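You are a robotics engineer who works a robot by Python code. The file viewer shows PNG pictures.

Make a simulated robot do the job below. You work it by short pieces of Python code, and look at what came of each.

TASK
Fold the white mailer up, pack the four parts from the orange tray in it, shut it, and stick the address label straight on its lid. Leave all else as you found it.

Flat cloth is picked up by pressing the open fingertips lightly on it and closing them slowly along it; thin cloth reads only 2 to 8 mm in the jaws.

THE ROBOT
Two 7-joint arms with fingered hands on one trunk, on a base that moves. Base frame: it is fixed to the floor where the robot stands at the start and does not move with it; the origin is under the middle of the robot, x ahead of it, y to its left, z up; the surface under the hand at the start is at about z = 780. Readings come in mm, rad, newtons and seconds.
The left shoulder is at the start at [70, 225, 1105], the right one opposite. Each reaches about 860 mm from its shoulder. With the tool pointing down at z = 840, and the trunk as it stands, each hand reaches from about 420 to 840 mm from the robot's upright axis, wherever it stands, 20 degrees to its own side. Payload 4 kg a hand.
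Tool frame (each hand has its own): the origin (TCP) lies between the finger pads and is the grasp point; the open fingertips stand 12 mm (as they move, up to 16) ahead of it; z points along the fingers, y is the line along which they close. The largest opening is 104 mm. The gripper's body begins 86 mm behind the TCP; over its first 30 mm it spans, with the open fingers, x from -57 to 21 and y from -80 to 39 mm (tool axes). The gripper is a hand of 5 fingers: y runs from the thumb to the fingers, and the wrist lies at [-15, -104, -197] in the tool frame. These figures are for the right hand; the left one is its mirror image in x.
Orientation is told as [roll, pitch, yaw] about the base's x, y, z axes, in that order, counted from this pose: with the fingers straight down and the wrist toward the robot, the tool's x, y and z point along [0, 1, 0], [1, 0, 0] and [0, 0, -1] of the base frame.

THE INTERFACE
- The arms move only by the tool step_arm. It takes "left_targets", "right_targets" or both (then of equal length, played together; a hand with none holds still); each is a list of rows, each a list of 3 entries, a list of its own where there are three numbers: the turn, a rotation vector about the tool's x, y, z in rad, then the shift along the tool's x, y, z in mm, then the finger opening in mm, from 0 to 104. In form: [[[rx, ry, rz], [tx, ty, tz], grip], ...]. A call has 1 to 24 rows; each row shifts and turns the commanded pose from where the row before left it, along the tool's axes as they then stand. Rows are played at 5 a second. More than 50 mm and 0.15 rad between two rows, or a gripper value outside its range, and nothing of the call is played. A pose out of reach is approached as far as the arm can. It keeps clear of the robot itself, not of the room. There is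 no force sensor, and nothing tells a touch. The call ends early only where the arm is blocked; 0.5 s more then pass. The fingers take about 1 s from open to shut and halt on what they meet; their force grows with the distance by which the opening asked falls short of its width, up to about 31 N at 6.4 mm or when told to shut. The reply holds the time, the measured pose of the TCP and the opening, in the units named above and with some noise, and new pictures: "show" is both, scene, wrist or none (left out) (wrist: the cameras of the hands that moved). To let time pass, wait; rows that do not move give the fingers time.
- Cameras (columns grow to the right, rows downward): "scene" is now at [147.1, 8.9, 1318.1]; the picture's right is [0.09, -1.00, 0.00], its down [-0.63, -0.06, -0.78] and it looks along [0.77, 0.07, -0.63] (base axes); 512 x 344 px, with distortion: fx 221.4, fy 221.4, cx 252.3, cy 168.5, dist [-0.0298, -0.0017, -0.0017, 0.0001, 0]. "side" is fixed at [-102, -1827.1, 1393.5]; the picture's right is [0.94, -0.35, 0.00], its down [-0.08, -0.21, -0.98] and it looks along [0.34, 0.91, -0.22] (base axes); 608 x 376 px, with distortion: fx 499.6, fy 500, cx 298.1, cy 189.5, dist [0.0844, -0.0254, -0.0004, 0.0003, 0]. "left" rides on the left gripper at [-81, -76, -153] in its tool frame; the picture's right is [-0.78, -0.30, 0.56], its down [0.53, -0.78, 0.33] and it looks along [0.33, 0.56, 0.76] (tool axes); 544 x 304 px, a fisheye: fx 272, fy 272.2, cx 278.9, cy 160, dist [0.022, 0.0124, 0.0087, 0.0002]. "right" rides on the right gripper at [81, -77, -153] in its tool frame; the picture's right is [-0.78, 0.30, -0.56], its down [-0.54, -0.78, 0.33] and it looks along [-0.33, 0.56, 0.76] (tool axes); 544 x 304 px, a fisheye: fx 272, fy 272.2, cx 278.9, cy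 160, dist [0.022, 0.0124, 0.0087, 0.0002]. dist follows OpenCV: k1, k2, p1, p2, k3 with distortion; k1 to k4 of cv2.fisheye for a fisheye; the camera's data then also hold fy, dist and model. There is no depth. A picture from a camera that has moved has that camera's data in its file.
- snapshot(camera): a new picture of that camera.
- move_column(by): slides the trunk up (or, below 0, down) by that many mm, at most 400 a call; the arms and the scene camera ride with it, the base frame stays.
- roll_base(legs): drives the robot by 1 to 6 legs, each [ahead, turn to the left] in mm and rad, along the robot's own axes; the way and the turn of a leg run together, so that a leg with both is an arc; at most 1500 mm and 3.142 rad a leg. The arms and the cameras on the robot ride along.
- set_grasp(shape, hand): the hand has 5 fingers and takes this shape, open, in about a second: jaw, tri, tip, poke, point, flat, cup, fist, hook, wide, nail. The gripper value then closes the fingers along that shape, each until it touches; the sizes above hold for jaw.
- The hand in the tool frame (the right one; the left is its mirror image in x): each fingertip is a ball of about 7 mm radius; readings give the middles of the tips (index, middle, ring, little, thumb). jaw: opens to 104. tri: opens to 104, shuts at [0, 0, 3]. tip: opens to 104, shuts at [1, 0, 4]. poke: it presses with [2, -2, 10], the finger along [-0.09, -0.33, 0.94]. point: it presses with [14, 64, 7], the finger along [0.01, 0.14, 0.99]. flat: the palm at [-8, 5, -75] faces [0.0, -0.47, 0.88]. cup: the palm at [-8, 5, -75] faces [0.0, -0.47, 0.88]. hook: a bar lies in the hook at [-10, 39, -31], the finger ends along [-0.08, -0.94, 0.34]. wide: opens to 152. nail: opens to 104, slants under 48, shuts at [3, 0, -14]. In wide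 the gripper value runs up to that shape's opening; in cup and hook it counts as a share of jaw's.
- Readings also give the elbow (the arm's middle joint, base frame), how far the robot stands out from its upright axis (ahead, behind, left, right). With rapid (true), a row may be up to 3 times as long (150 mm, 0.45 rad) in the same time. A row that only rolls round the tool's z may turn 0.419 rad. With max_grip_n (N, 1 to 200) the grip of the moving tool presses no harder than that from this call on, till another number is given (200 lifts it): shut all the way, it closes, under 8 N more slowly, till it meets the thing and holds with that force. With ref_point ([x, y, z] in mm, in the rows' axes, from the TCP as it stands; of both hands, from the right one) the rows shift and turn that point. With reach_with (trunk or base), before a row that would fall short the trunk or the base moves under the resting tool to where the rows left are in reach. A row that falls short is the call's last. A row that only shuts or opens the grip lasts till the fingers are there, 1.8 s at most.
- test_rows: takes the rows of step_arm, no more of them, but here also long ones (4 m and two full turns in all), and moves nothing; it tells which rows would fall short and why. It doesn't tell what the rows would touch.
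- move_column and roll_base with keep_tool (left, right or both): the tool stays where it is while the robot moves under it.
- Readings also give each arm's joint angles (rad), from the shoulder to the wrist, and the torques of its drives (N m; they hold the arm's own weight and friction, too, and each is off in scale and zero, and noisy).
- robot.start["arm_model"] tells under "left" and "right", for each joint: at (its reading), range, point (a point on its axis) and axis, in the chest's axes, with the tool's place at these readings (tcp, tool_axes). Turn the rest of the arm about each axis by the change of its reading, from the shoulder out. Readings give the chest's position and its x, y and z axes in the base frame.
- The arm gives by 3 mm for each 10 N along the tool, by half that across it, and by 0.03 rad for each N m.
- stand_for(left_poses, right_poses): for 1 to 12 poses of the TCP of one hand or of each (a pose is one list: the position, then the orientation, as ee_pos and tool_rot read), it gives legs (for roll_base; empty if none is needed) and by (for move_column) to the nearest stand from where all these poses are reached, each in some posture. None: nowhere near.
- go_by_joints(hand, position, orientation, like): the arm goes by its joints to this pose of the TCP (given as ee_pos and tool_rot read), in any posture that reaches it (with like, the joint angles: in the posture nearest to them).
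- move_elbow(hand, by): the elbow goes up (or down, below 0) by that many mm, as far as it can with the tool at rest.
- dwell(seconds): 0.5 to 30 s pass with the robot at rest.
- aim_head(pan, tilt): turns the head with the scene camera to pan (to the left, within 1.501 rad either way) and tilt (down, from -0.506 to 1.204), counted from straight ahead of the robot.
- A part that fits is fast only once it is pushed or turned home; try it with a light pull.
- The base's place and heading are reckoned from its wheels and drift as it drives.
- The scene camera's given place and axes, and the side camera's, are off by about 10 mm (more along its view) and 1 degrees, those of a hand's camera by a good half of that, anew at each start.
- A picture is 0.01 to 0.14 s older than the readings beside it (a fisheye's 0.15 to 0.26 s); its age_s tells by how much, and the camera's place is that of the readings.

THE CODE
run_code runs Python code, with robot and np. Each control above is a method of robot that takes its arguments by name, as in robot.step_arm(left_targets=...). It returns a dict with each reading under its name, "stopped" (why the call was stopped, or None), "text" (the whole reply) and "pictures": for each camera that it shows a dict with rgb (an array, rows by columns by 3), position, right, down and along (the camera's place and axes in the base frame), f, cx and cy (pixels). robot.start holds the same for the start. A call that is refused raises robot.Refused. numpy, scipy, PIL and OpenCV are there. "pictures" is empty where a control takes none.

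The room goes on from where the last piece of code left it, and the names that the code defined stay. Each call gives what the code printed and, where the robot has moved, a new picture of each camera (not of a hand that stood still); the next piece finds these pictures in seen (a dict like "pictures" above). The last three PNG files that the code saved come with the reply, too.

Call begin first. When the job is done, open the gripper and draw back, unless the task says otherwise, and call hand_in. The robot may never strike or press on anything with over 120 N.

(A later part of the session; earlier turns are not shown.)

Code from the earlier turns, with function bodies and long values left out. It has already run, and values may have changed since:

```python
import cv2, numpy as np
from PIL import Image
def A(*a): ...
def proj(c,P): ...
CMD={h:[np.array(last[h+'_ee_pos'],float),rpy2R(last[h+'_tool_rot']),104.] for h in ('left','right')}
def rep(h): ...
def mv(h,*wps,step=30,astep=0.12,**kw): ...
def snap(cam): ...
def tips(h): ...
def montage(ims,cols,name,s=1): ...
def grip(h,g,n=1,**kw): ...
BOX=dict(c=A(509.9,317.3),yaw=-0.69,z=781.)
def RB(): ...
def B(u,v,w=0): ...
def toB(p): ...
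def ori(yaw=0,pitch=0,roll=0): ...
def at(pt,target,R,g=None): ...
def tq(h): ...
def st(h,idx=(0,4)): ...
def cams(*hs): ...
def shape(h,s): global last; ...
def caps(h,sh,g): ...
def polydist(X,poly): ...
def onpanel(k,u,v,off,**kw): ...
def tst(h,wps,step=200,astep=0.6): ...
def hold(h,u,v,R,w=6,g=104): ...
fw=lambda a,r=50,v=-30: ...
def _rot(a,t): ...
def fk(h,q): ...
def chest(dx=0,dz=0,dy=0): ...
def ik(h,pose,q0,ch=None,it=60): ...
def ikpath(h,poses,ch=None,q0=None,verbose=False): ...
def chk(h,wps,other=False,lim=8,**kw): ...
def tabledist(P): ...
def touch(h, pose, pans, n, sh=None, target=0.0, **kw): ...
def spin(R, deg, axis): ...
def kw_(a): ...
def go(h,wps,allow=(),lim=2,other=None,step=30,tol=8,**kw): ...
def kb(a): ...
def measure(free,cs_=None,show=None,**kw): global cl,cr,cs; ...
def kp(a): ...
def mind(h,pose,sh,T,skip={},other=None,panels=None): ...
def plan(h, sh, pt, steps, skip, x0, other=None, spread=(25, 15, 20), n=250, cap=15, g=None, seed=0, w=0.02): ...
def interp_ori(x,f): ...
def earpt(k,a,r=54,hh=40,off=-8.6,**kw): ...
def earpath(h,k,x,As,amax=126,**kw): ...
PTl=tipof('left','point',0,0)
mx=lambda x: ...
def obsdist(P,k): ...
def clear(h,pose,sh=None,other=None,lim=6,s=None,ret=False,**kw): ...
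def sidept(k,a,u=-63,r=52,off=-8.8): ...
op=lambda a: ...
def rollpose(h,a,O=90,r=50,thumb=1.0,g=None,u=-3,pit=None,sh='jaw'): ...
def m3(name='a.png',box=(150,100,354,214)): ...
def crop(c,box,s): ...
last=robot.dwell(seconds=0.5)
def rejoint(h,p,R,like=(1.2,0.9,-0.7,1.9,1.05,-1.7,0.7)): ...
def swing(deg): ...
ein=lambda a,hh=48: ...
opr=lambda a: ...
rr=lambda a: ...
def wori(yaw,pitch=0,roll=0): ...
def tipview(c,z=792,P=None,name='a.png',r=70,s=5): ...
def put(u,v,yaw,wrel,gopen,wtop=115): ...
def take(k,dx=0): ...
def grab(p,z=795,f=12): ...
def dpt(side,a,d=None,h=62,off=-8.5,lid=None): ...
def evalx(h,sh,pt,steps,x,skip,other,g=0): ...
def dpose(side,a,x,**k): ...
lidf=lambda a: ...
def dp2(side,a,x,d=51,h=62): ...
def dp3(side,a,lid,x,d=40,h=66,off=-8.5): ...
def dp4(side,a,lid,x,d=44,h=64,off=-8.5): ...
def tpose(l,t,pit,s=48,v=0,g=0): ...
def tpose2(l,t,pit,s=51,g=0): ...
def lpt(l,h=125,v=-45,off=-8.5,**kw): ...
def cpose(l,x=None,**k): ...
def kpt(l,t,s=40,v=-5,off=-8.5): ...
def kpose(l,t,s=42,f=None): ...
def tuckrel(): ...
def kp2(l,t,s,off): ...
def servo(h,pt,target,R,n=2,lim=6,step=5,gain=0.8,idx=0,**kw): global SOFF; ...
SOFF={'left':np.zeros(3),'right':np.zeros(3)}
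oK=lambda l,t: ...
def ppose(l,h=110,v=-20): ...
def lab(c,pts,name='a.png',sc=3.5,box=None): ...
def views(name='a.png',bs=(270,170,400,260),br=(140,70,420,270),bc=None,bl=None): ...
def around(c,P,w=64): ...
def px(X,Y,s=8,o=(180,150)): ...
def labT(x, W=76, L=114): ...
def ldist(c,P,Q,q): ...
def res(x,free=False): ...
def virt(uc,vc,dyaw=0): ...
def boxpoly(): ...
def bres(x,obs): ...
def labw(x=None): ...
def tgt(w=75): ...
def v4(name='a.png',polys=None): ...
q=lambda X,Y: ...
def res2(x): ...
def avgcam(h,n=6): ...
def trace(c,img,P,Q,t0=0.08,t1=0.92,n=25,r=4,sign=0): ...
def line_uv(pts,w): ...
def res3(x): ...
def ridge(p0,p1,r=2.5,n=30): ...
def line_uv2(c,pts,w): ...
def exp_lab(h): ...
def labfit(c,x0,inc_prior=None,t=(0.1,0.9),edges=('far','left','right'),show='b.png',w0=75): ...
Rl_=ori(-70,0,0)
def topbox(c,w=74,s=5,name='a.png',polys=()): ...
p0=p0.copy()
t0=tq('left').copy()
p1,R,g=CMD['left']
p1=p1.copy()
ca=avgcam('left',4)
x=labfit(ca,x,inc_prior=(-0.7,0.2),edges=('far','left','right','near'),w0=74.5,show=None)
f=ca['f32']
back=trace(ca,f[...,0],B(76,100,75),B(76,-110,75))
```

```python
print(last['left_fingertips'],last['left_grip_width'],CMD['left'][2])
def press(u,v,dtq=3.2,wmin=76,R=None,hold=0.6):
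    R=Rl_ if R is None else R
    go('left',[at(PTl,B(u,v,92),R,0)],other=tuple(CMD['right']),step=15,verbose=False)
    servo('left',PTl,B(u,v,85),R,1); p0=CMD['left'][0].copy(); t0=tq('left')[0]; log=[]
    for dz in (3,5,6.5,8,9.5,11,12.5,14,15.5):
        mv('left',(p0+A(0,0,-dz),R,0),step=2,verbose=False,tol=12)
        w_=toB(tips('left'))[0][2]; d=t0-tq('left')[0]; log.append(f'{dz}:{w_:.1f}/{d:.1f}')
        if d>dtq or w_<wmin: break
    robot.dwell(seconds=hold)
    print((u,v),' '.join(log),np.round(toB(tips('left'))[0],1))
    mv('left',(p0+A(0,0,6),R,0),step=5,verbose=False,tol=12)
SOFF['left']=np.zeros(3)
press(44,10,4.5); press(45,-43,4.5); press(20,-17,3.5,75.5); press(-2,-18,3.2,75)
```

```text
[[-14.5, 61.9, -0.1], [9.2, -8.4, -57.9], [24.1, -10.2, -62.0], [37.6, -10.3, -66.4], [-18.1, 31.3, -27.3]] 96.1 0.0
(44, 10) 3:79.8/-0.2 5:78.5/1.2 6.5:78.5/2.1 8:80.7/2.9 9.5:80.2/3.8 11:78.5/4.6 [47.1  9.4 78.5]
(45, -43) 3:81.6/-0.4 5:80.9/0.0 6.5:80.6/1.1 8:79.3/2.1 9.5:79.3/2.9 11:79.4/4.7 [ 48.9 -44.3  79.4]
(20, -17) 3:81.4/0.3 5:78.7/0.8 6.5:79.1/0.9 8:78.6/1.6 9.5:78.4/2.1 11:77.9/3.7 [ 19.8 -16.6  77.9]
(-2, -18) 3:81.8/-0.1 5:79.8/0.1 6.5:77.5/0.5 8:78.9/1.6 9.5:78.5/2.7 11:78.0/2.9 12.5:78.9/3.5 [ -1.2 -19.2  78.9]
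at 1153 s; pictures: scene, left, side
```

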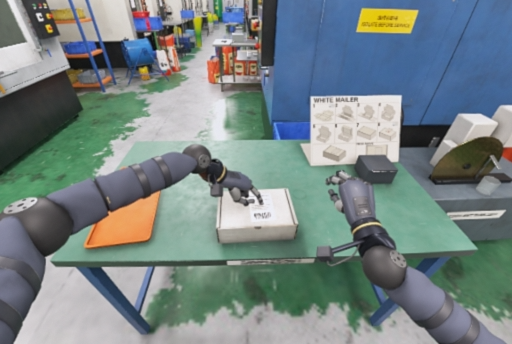

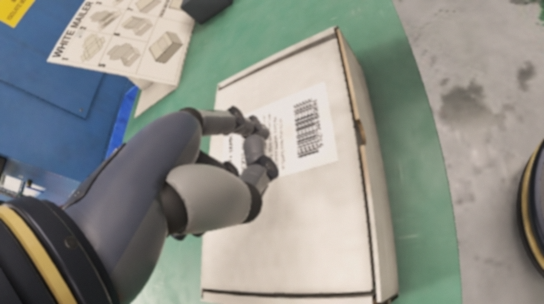

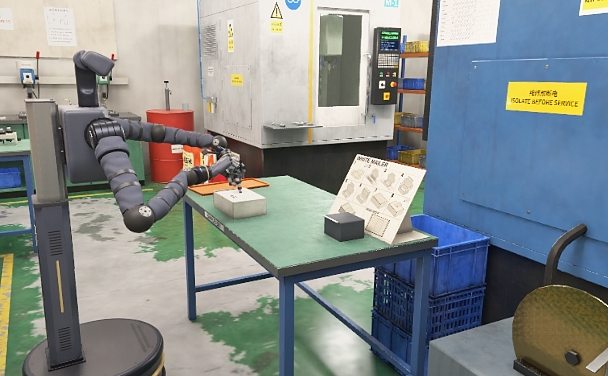

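```python
press(-2,8,3.5,75); press(-2,-45,3.5,75); press(-26,-19,3.2,74.5); press(-48,8,3.0,74.5); press(-47,-47,3.0,74.5)
mv('left',at(PTl,B(60,-10,150),Rl_,0),step=20)
robot.dwell(seconds=0.6)
ca=avgcam('left',4); x=labfit(ca,x,inc_prior=(-0.7,0.2),edges=('far','left','right','near'),w0=74.5,show=None)
f=ca['f32']; back=trace(ca,f[...,0],B(76,100,75),B(76,-110,75)); print('back',line_uv2(ca,back,75))
topbox(ca,polys=[tgt(74)])
```

```text
(-2, 8) 3:80.5/-0.3 5:79.3/0.3 6.5:80.7/-0.5 8:77.2/1.5 9.5:79.4/1.9 11:78.5/3.1 12.5:78.7/3.7 [-2.1  7.  78.7]
(-2, -45) 3:81.8/0.5 5:79.8/0.5 6.5:78.4/1.6 8:80.2/2.5 9.5:78.5/3.0 11:78.5/3.4 12.5:77.6/4.2 [ -0.  -46.4  77.6]
(-26, -19) 3:82.0/0.5 5:80.9/0.1 6.5:79.9/0.6 8:79.2/1.5 9.5:78.8/1.8 11:78.8/2.9 12.5:77.5/4.2 [-24.7 -19.6  77.5]
(-48, 8) 3:82.9/-0.2 5:81.2/-0.4 6.5:78.6/-0.1 8:79.4/0.5 9.5:78.8/1.0 11:77.2/1.8 12.5:77.3/2.7 14:76.6/3.7 [-48.4   7.3  76.6]
(-47, -47) 3:82.4/0.7 5:79.4/0.6 6.5:78.5/0.7 8:77.4/1.7 9.5:76.6/1.7 11:76.6/2.8 12.5:77.3/4.1 [-48.2 -45.   77.3]
l: p[425.2 390.4 928. ] err[-0.4  0.1 -3. ] aerr[-0.1  0.1 -0.2] g95.9
far-edge centre u,v [ 55.9 -16.9] yaw 1.88 incl -0.7 med res 0.09 far only: u0=55.5 yaw=2.02 sd=0.22
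back u0=76.8 yaw=0.00 sd=0.13
at 1196 s; pictures: scene, left, side, a.png
```

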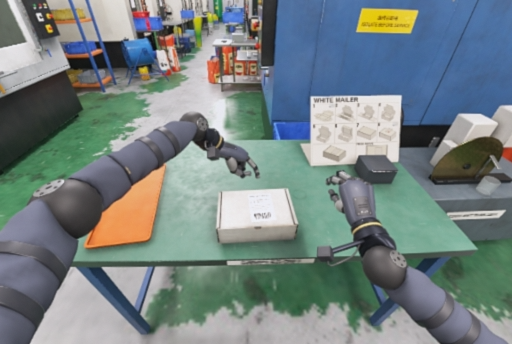

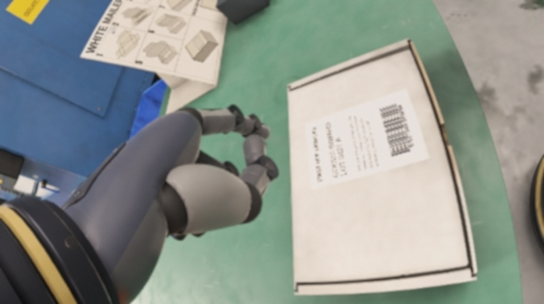

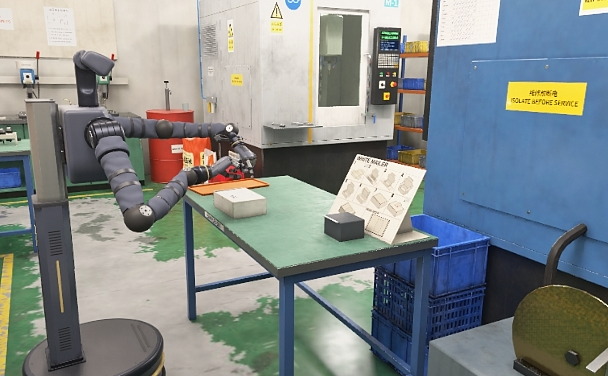

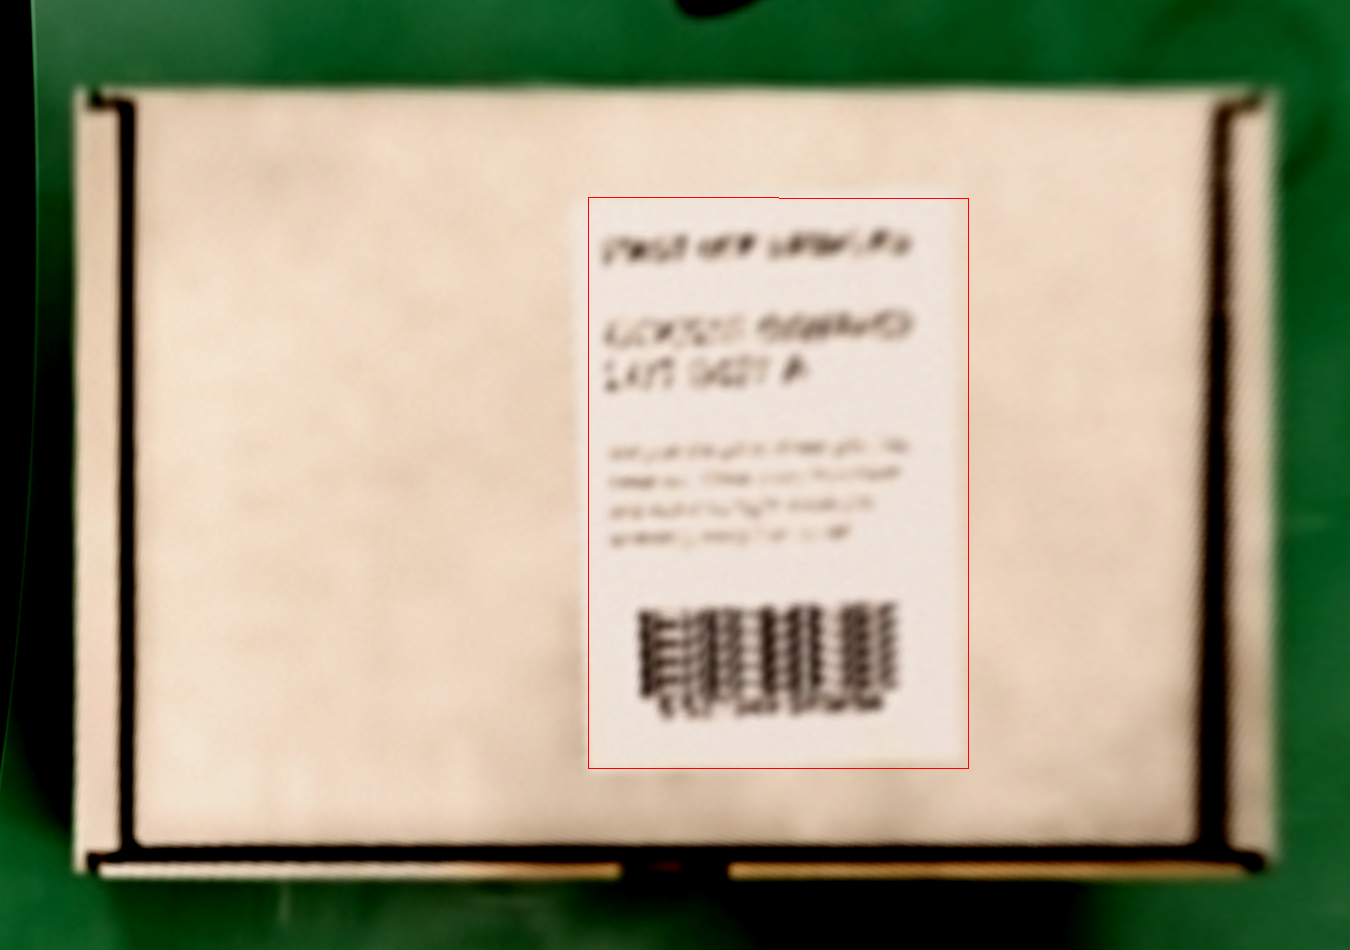

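```python
def press2(u,v,dtq,wmin,stroke=None):
    R=Rl_
    go('left',[at(PTl,B(u,v,92),R,0)],other=tuple(CMD['right']),step=15,verbose=False)
    servo('left',PTl,B(u,v,85),R,1); p0=CMD['left'][0].copy(); t0=tq('left')[0]; log=[]
    for dz in np.arange(5,22,1.5):
        mv('left',(p0+A(0,0,-dz),R,0),step=3,verbose=False,tol=20)
        w_=toB(tips('left'))[0][2]; d=t0-tq('left')[0]; log.append(f'{dz}:{w_:.1f}/{d:.1f}')
        if d>dtq or w_<wmin: break
    robot.dwell(seconds=1.0); print((u,v),' '.join(log),np.round(toB(tips('left'))[0],1))
    p1=CMD['left'][0].copy()
    if stroke:
        for k in (0.33,0.66,1):
            mv('left',(p1+RB()@A(*stroke,0)*k,R,0),step=1.5,verbose=False,tol=20); print('  ',st('left',(0,)))
    mv('left',(CMD['left'][0]+A(0,0,dz+8),R,0),step=5,verbose=False,tol=20)
press2(0,-18,6.5,74.5)
press2(44,-10,1.6,75,stroke=(0,-8))
mv('left',at(PTl,B(60,-10,150),Rl_,0),step=20)
robot.dwell(seconds=0.6)
ca=avgcam('left',4); x=labfit(ca,x,inc_prior=(-0.7,0.2),edges=('far','left','right','near'),w0=74.5,show=None)
f=ca['f32']; back=trace(ca,f[...,0],B(76,100,75),B(76,-110,75)); print('back',line_uv2(ca,back,75))
topbox(ca,polys=[tgt(74)])
```

```text
(0, -18) 5.0:79.1/0.0 6.5:79.0/0.5 8.0:77.2/2.0 9.5:77.7/2.6 11.0:78.7/3.0 12.5:78.0/4.0 14.0:78.2/5.0 15.5:77.7/6.1 17.0:77.6/6.6 [ -0.1 -18.4  77.6]
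(44, -10) 5.0:81.3/0.3 6.5:80.8/0.7 8.0:79.3/1.9 [ 46.  -10.5  79.3]
   [ 44.  -11.1  80. ] tq[18.18 -0.74  5.06  1.22 -0.01  0.09 -0.02] zc1162.1
   [ 44.7 -11.7  80. ] tq[18.78 -2.08  4.65  1.6   0.09  0.14  0.05] zc1162.1
   [ 43.7 -17.2  79.5] tq[19.22 -1.55  5.47  1.4   0.15  0.21  0.05] zc1162.0
l: p[425.6 391.7 929.4] err[-0.   1.4 -1.6] aerr[-0.1  0.1 -0.2] g0.0
far-edge centre u,v [ 56.9 -17.2] yaw 1.82 incl -0.7 med res 0.1 far only: u0=56.5 yaw=2.00 sd=0.17
back u0=77.8 yaw=-0.02 sd=0.11
at 1219 s; pictures: scene, left, side, a.png
```

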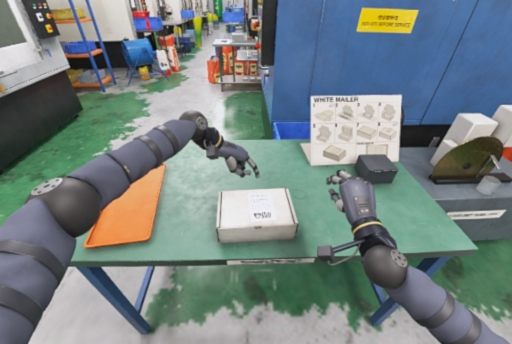

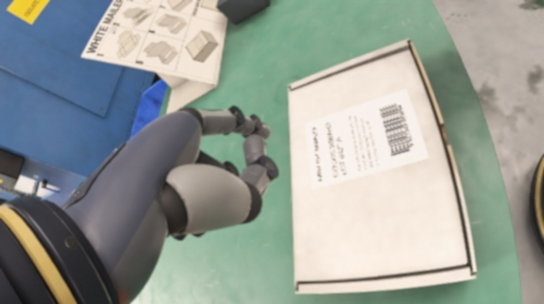

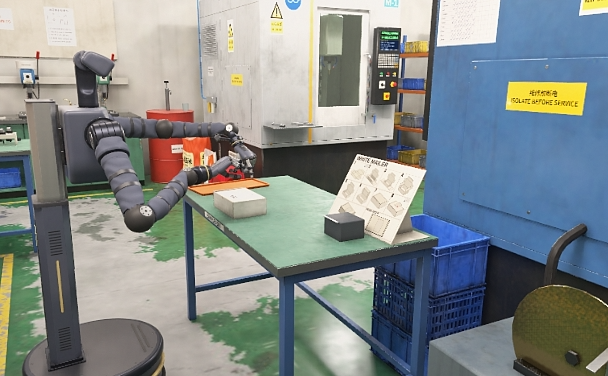

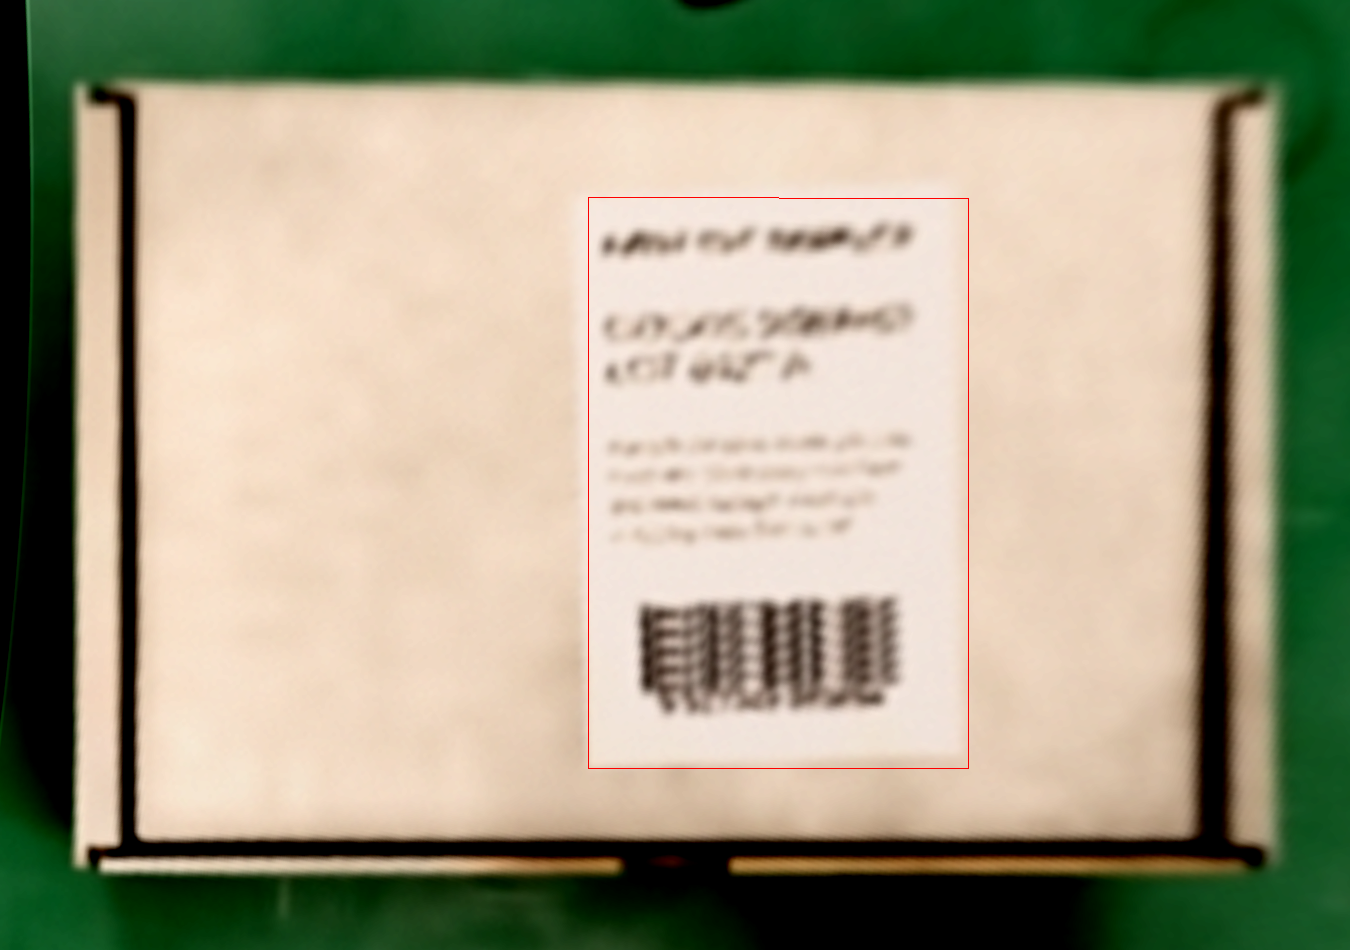

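```python
w=[at(PTl,B(20,40,230),ori(-55,-10,0),0),at(PTl,B(-70,150,290),ori(-40,-15,0),0)]
print(chk('left',w,other=tuple(CMD['right']),lim=30),tst('left',w))
go('left',w,other=tuple(CMD['right']),step=25)
p,R,g=CMD['right']; w=[(p+RB()@A(-40,-50,40),ori(5,-45),g)]
print(chk('right',w,other=tuple(CMD['left']),lim=30),tst('right',w))
go('right',w,other=tuple(CMD['left']),step=25)
shape('left','jaw'); shape('right','jaw')
grip('left',100); grip('right',100)
robot.dwell(seconds=4)
cs,cr,cl=cams('scene','right','left')
print(rep('left'),rep('right'))
P=B(0,0,45)
views('a.png',(185,165,285,233),around(cr,P,130),around(cs,P,64),around(cl,P,100))
s0=robot.start['pictures']; print(s0.keys())
a=s0['side']['rgb'][140:270,160:450]; b=snap('side')['rgb'][140:270,160:450]
montage([cv2.resize(np.ascontiguousarray(i),None,fx=5,fy=5,interpolation=cv2.INTER_CUBIC) for i in (a,b)],1,'b.png')
```

```text
clear every row is in reach
l: p[ 241.2  505.4 1050.8] err[-1.4 -0.2 -4.2] aerr[0.  0.  0.1] g0.0
clear every row is in reach
r: p[ 313.4   69.6 1033.3] err[-0.7 -0.3 -0.3] aerr[ 0.1  0.3 -0.3] g7.2
l: p[ 241.1  505.3 1050.7] err[-1.5 -0.3 -4.3] aerr[-0. -0. -0.] g93.6 r: p[ 313.8   69.4 1032.9] err[-0.3 -0.5 -0.7] aerr[ 0.   0.3 -0.3] g99.3
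dict_keys(['scene', 'right', 'left', 'side'])
at 1233 s; pictures: scene, right, left, side, a.png, b.png
```

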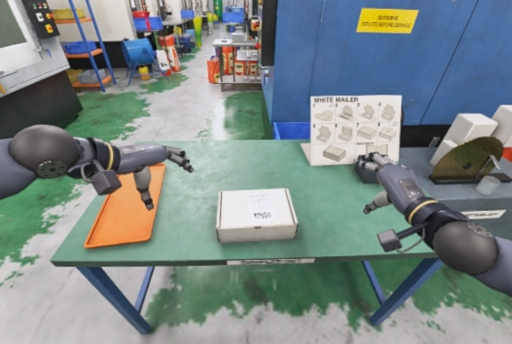

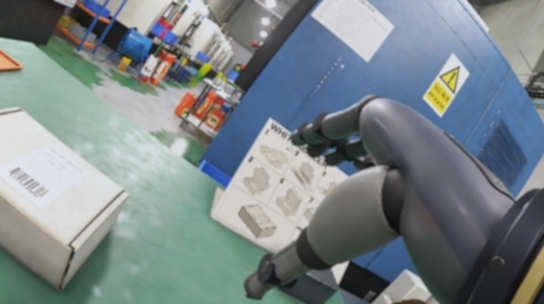

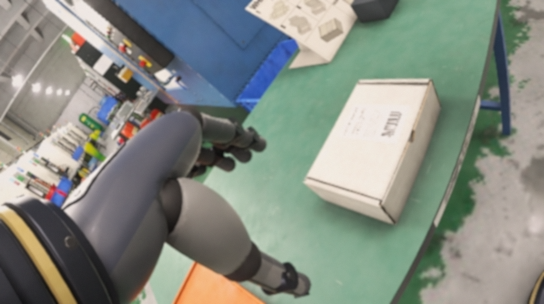

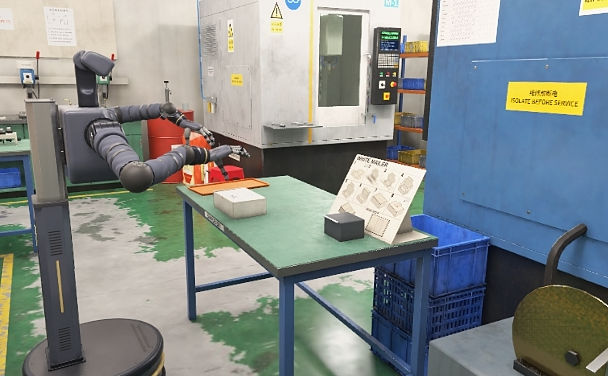

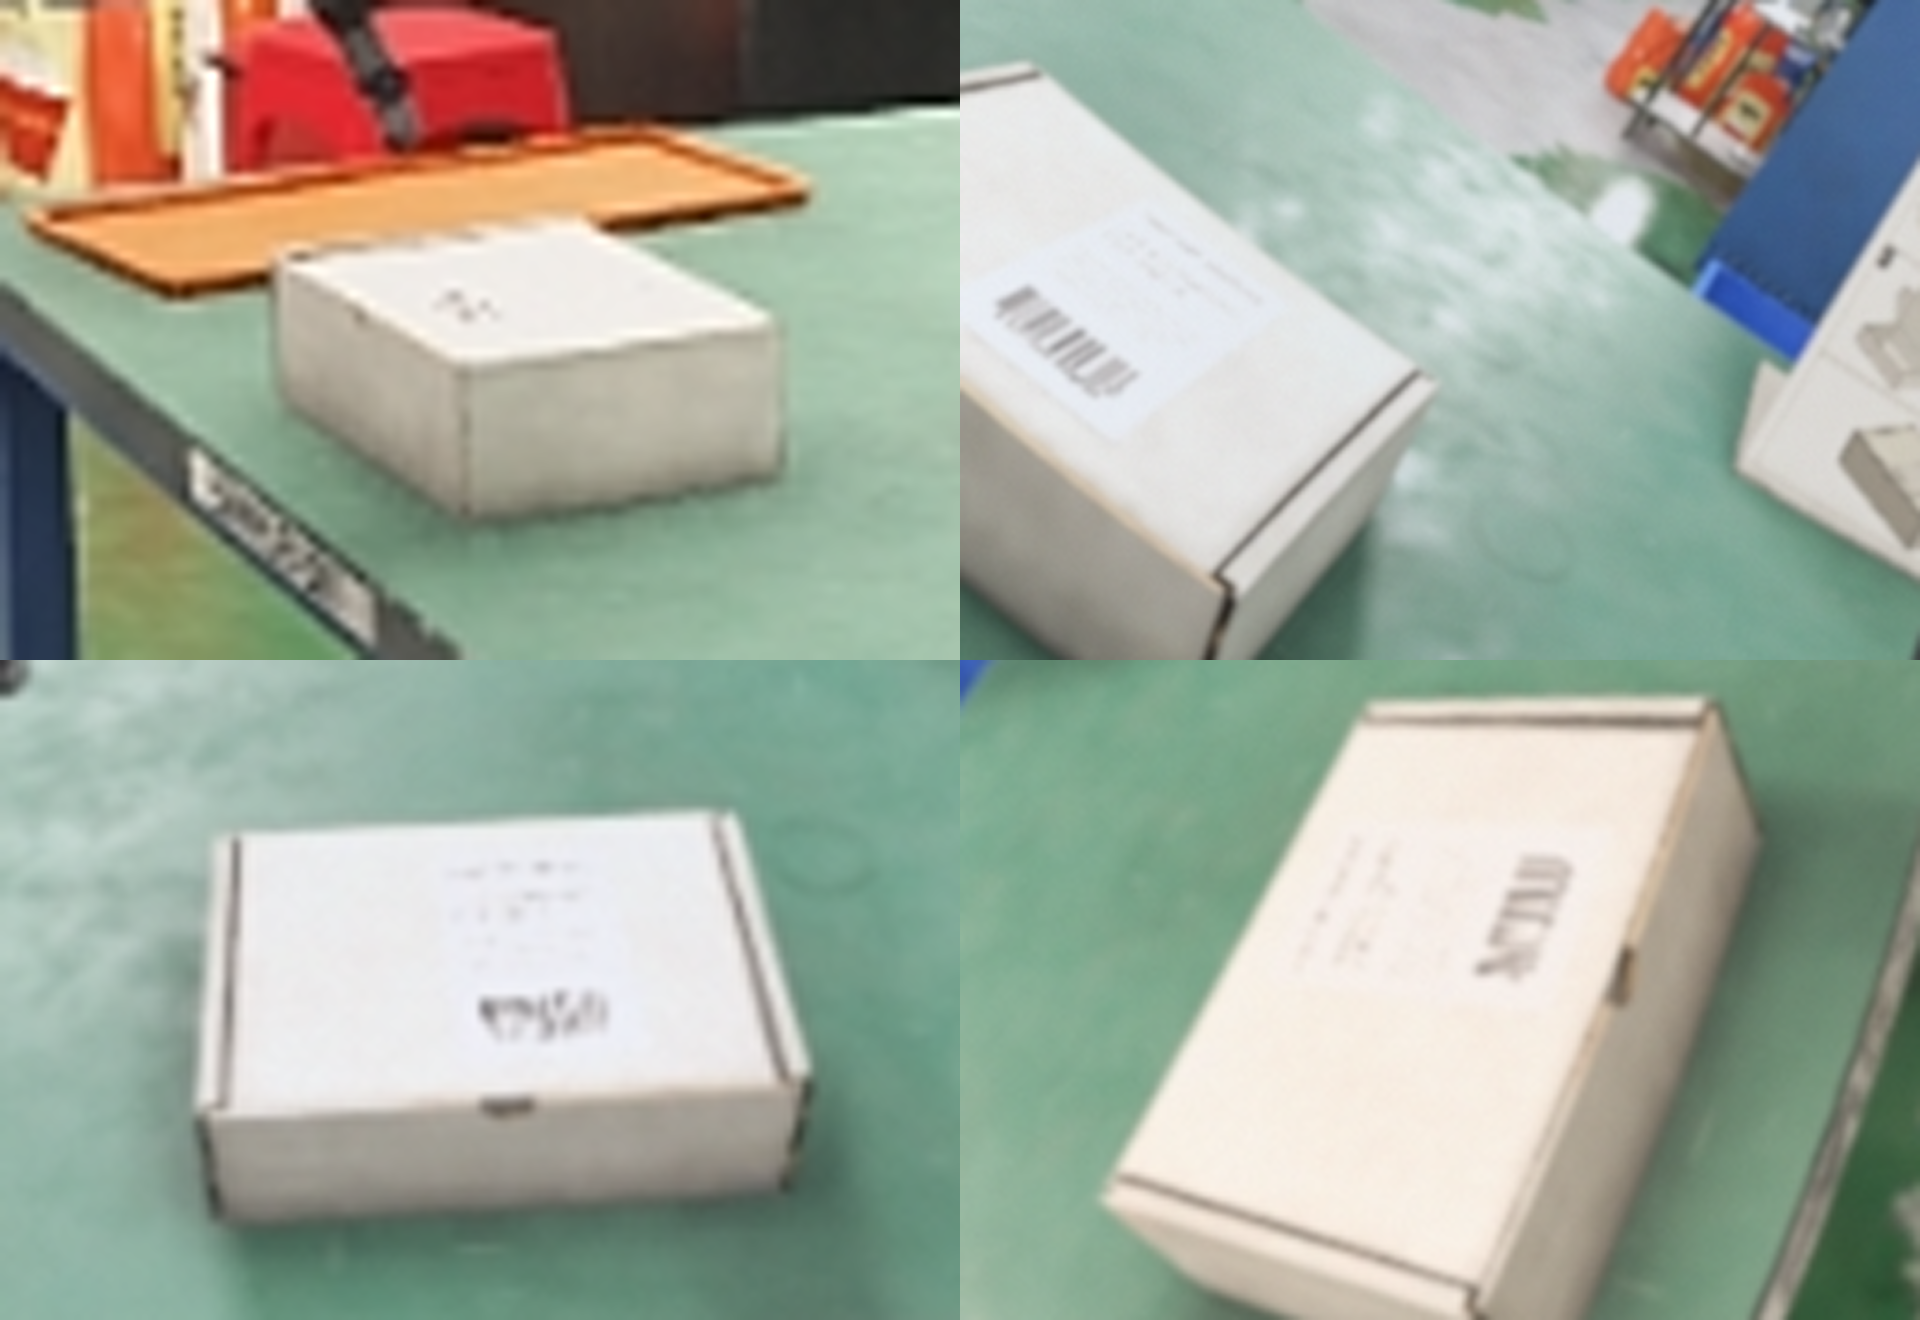

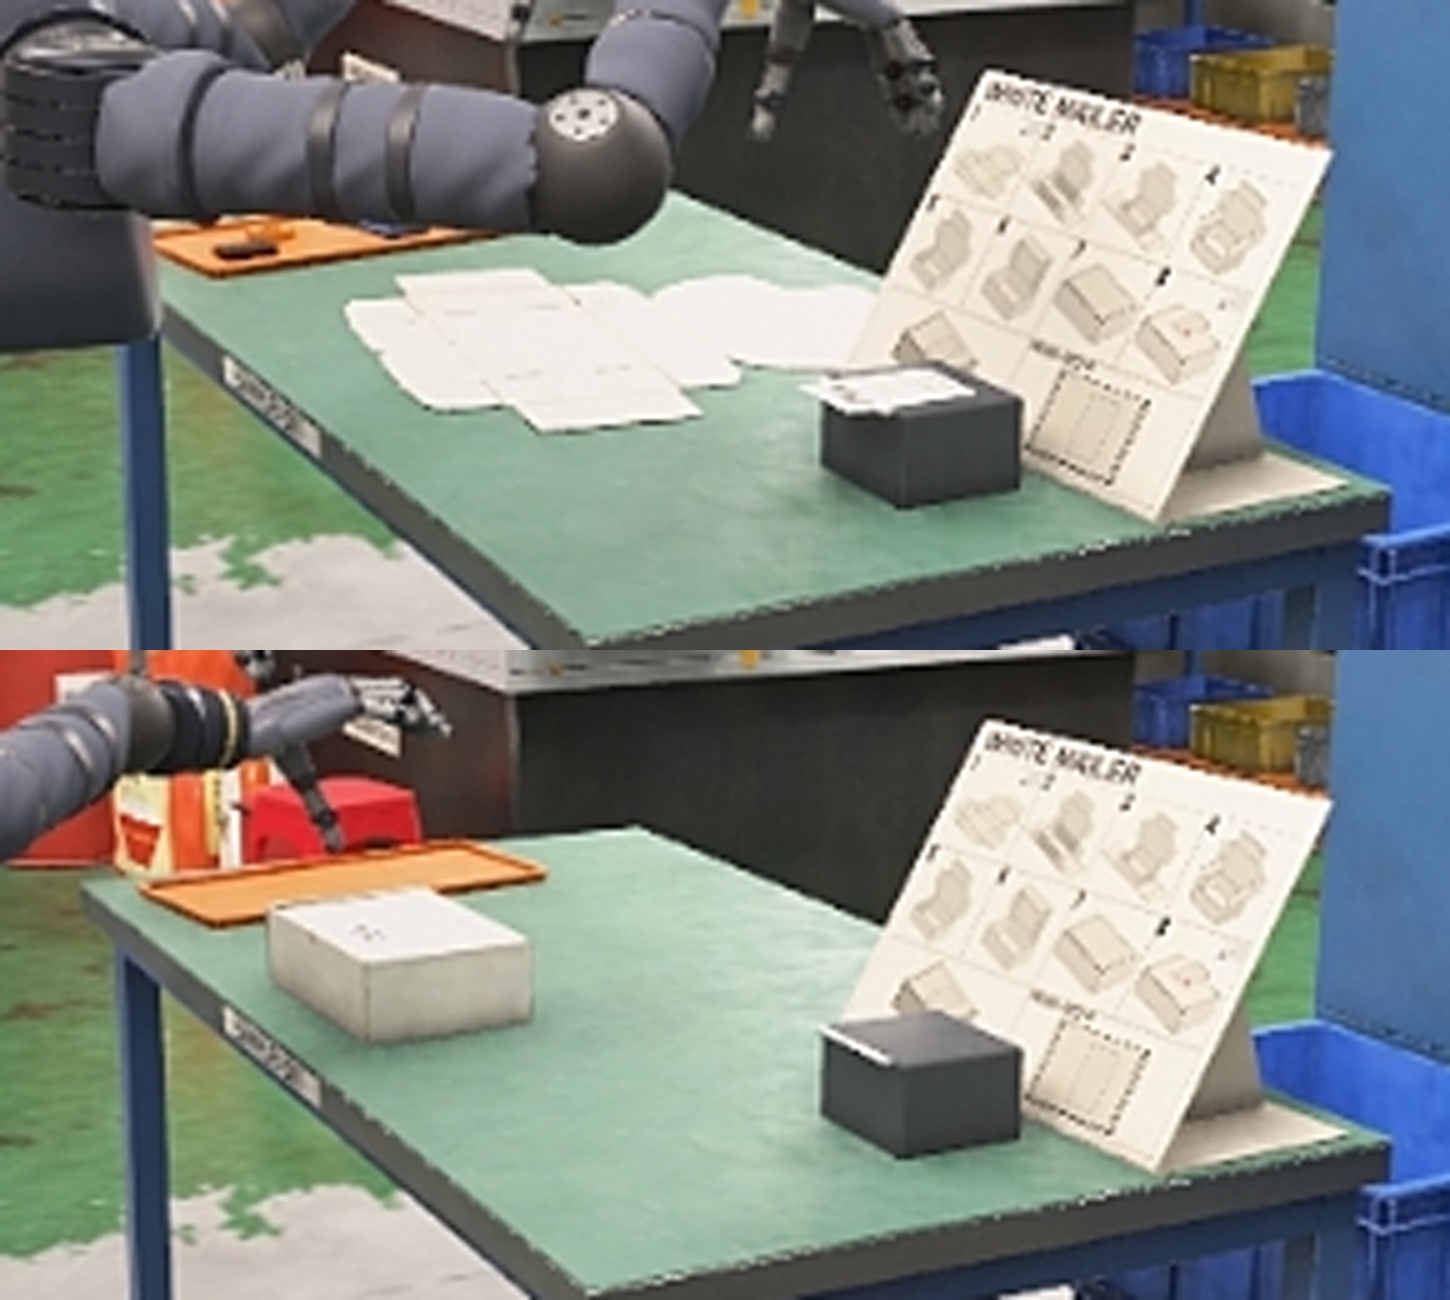

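Request:
hand_in()

```text
Handed in.
```

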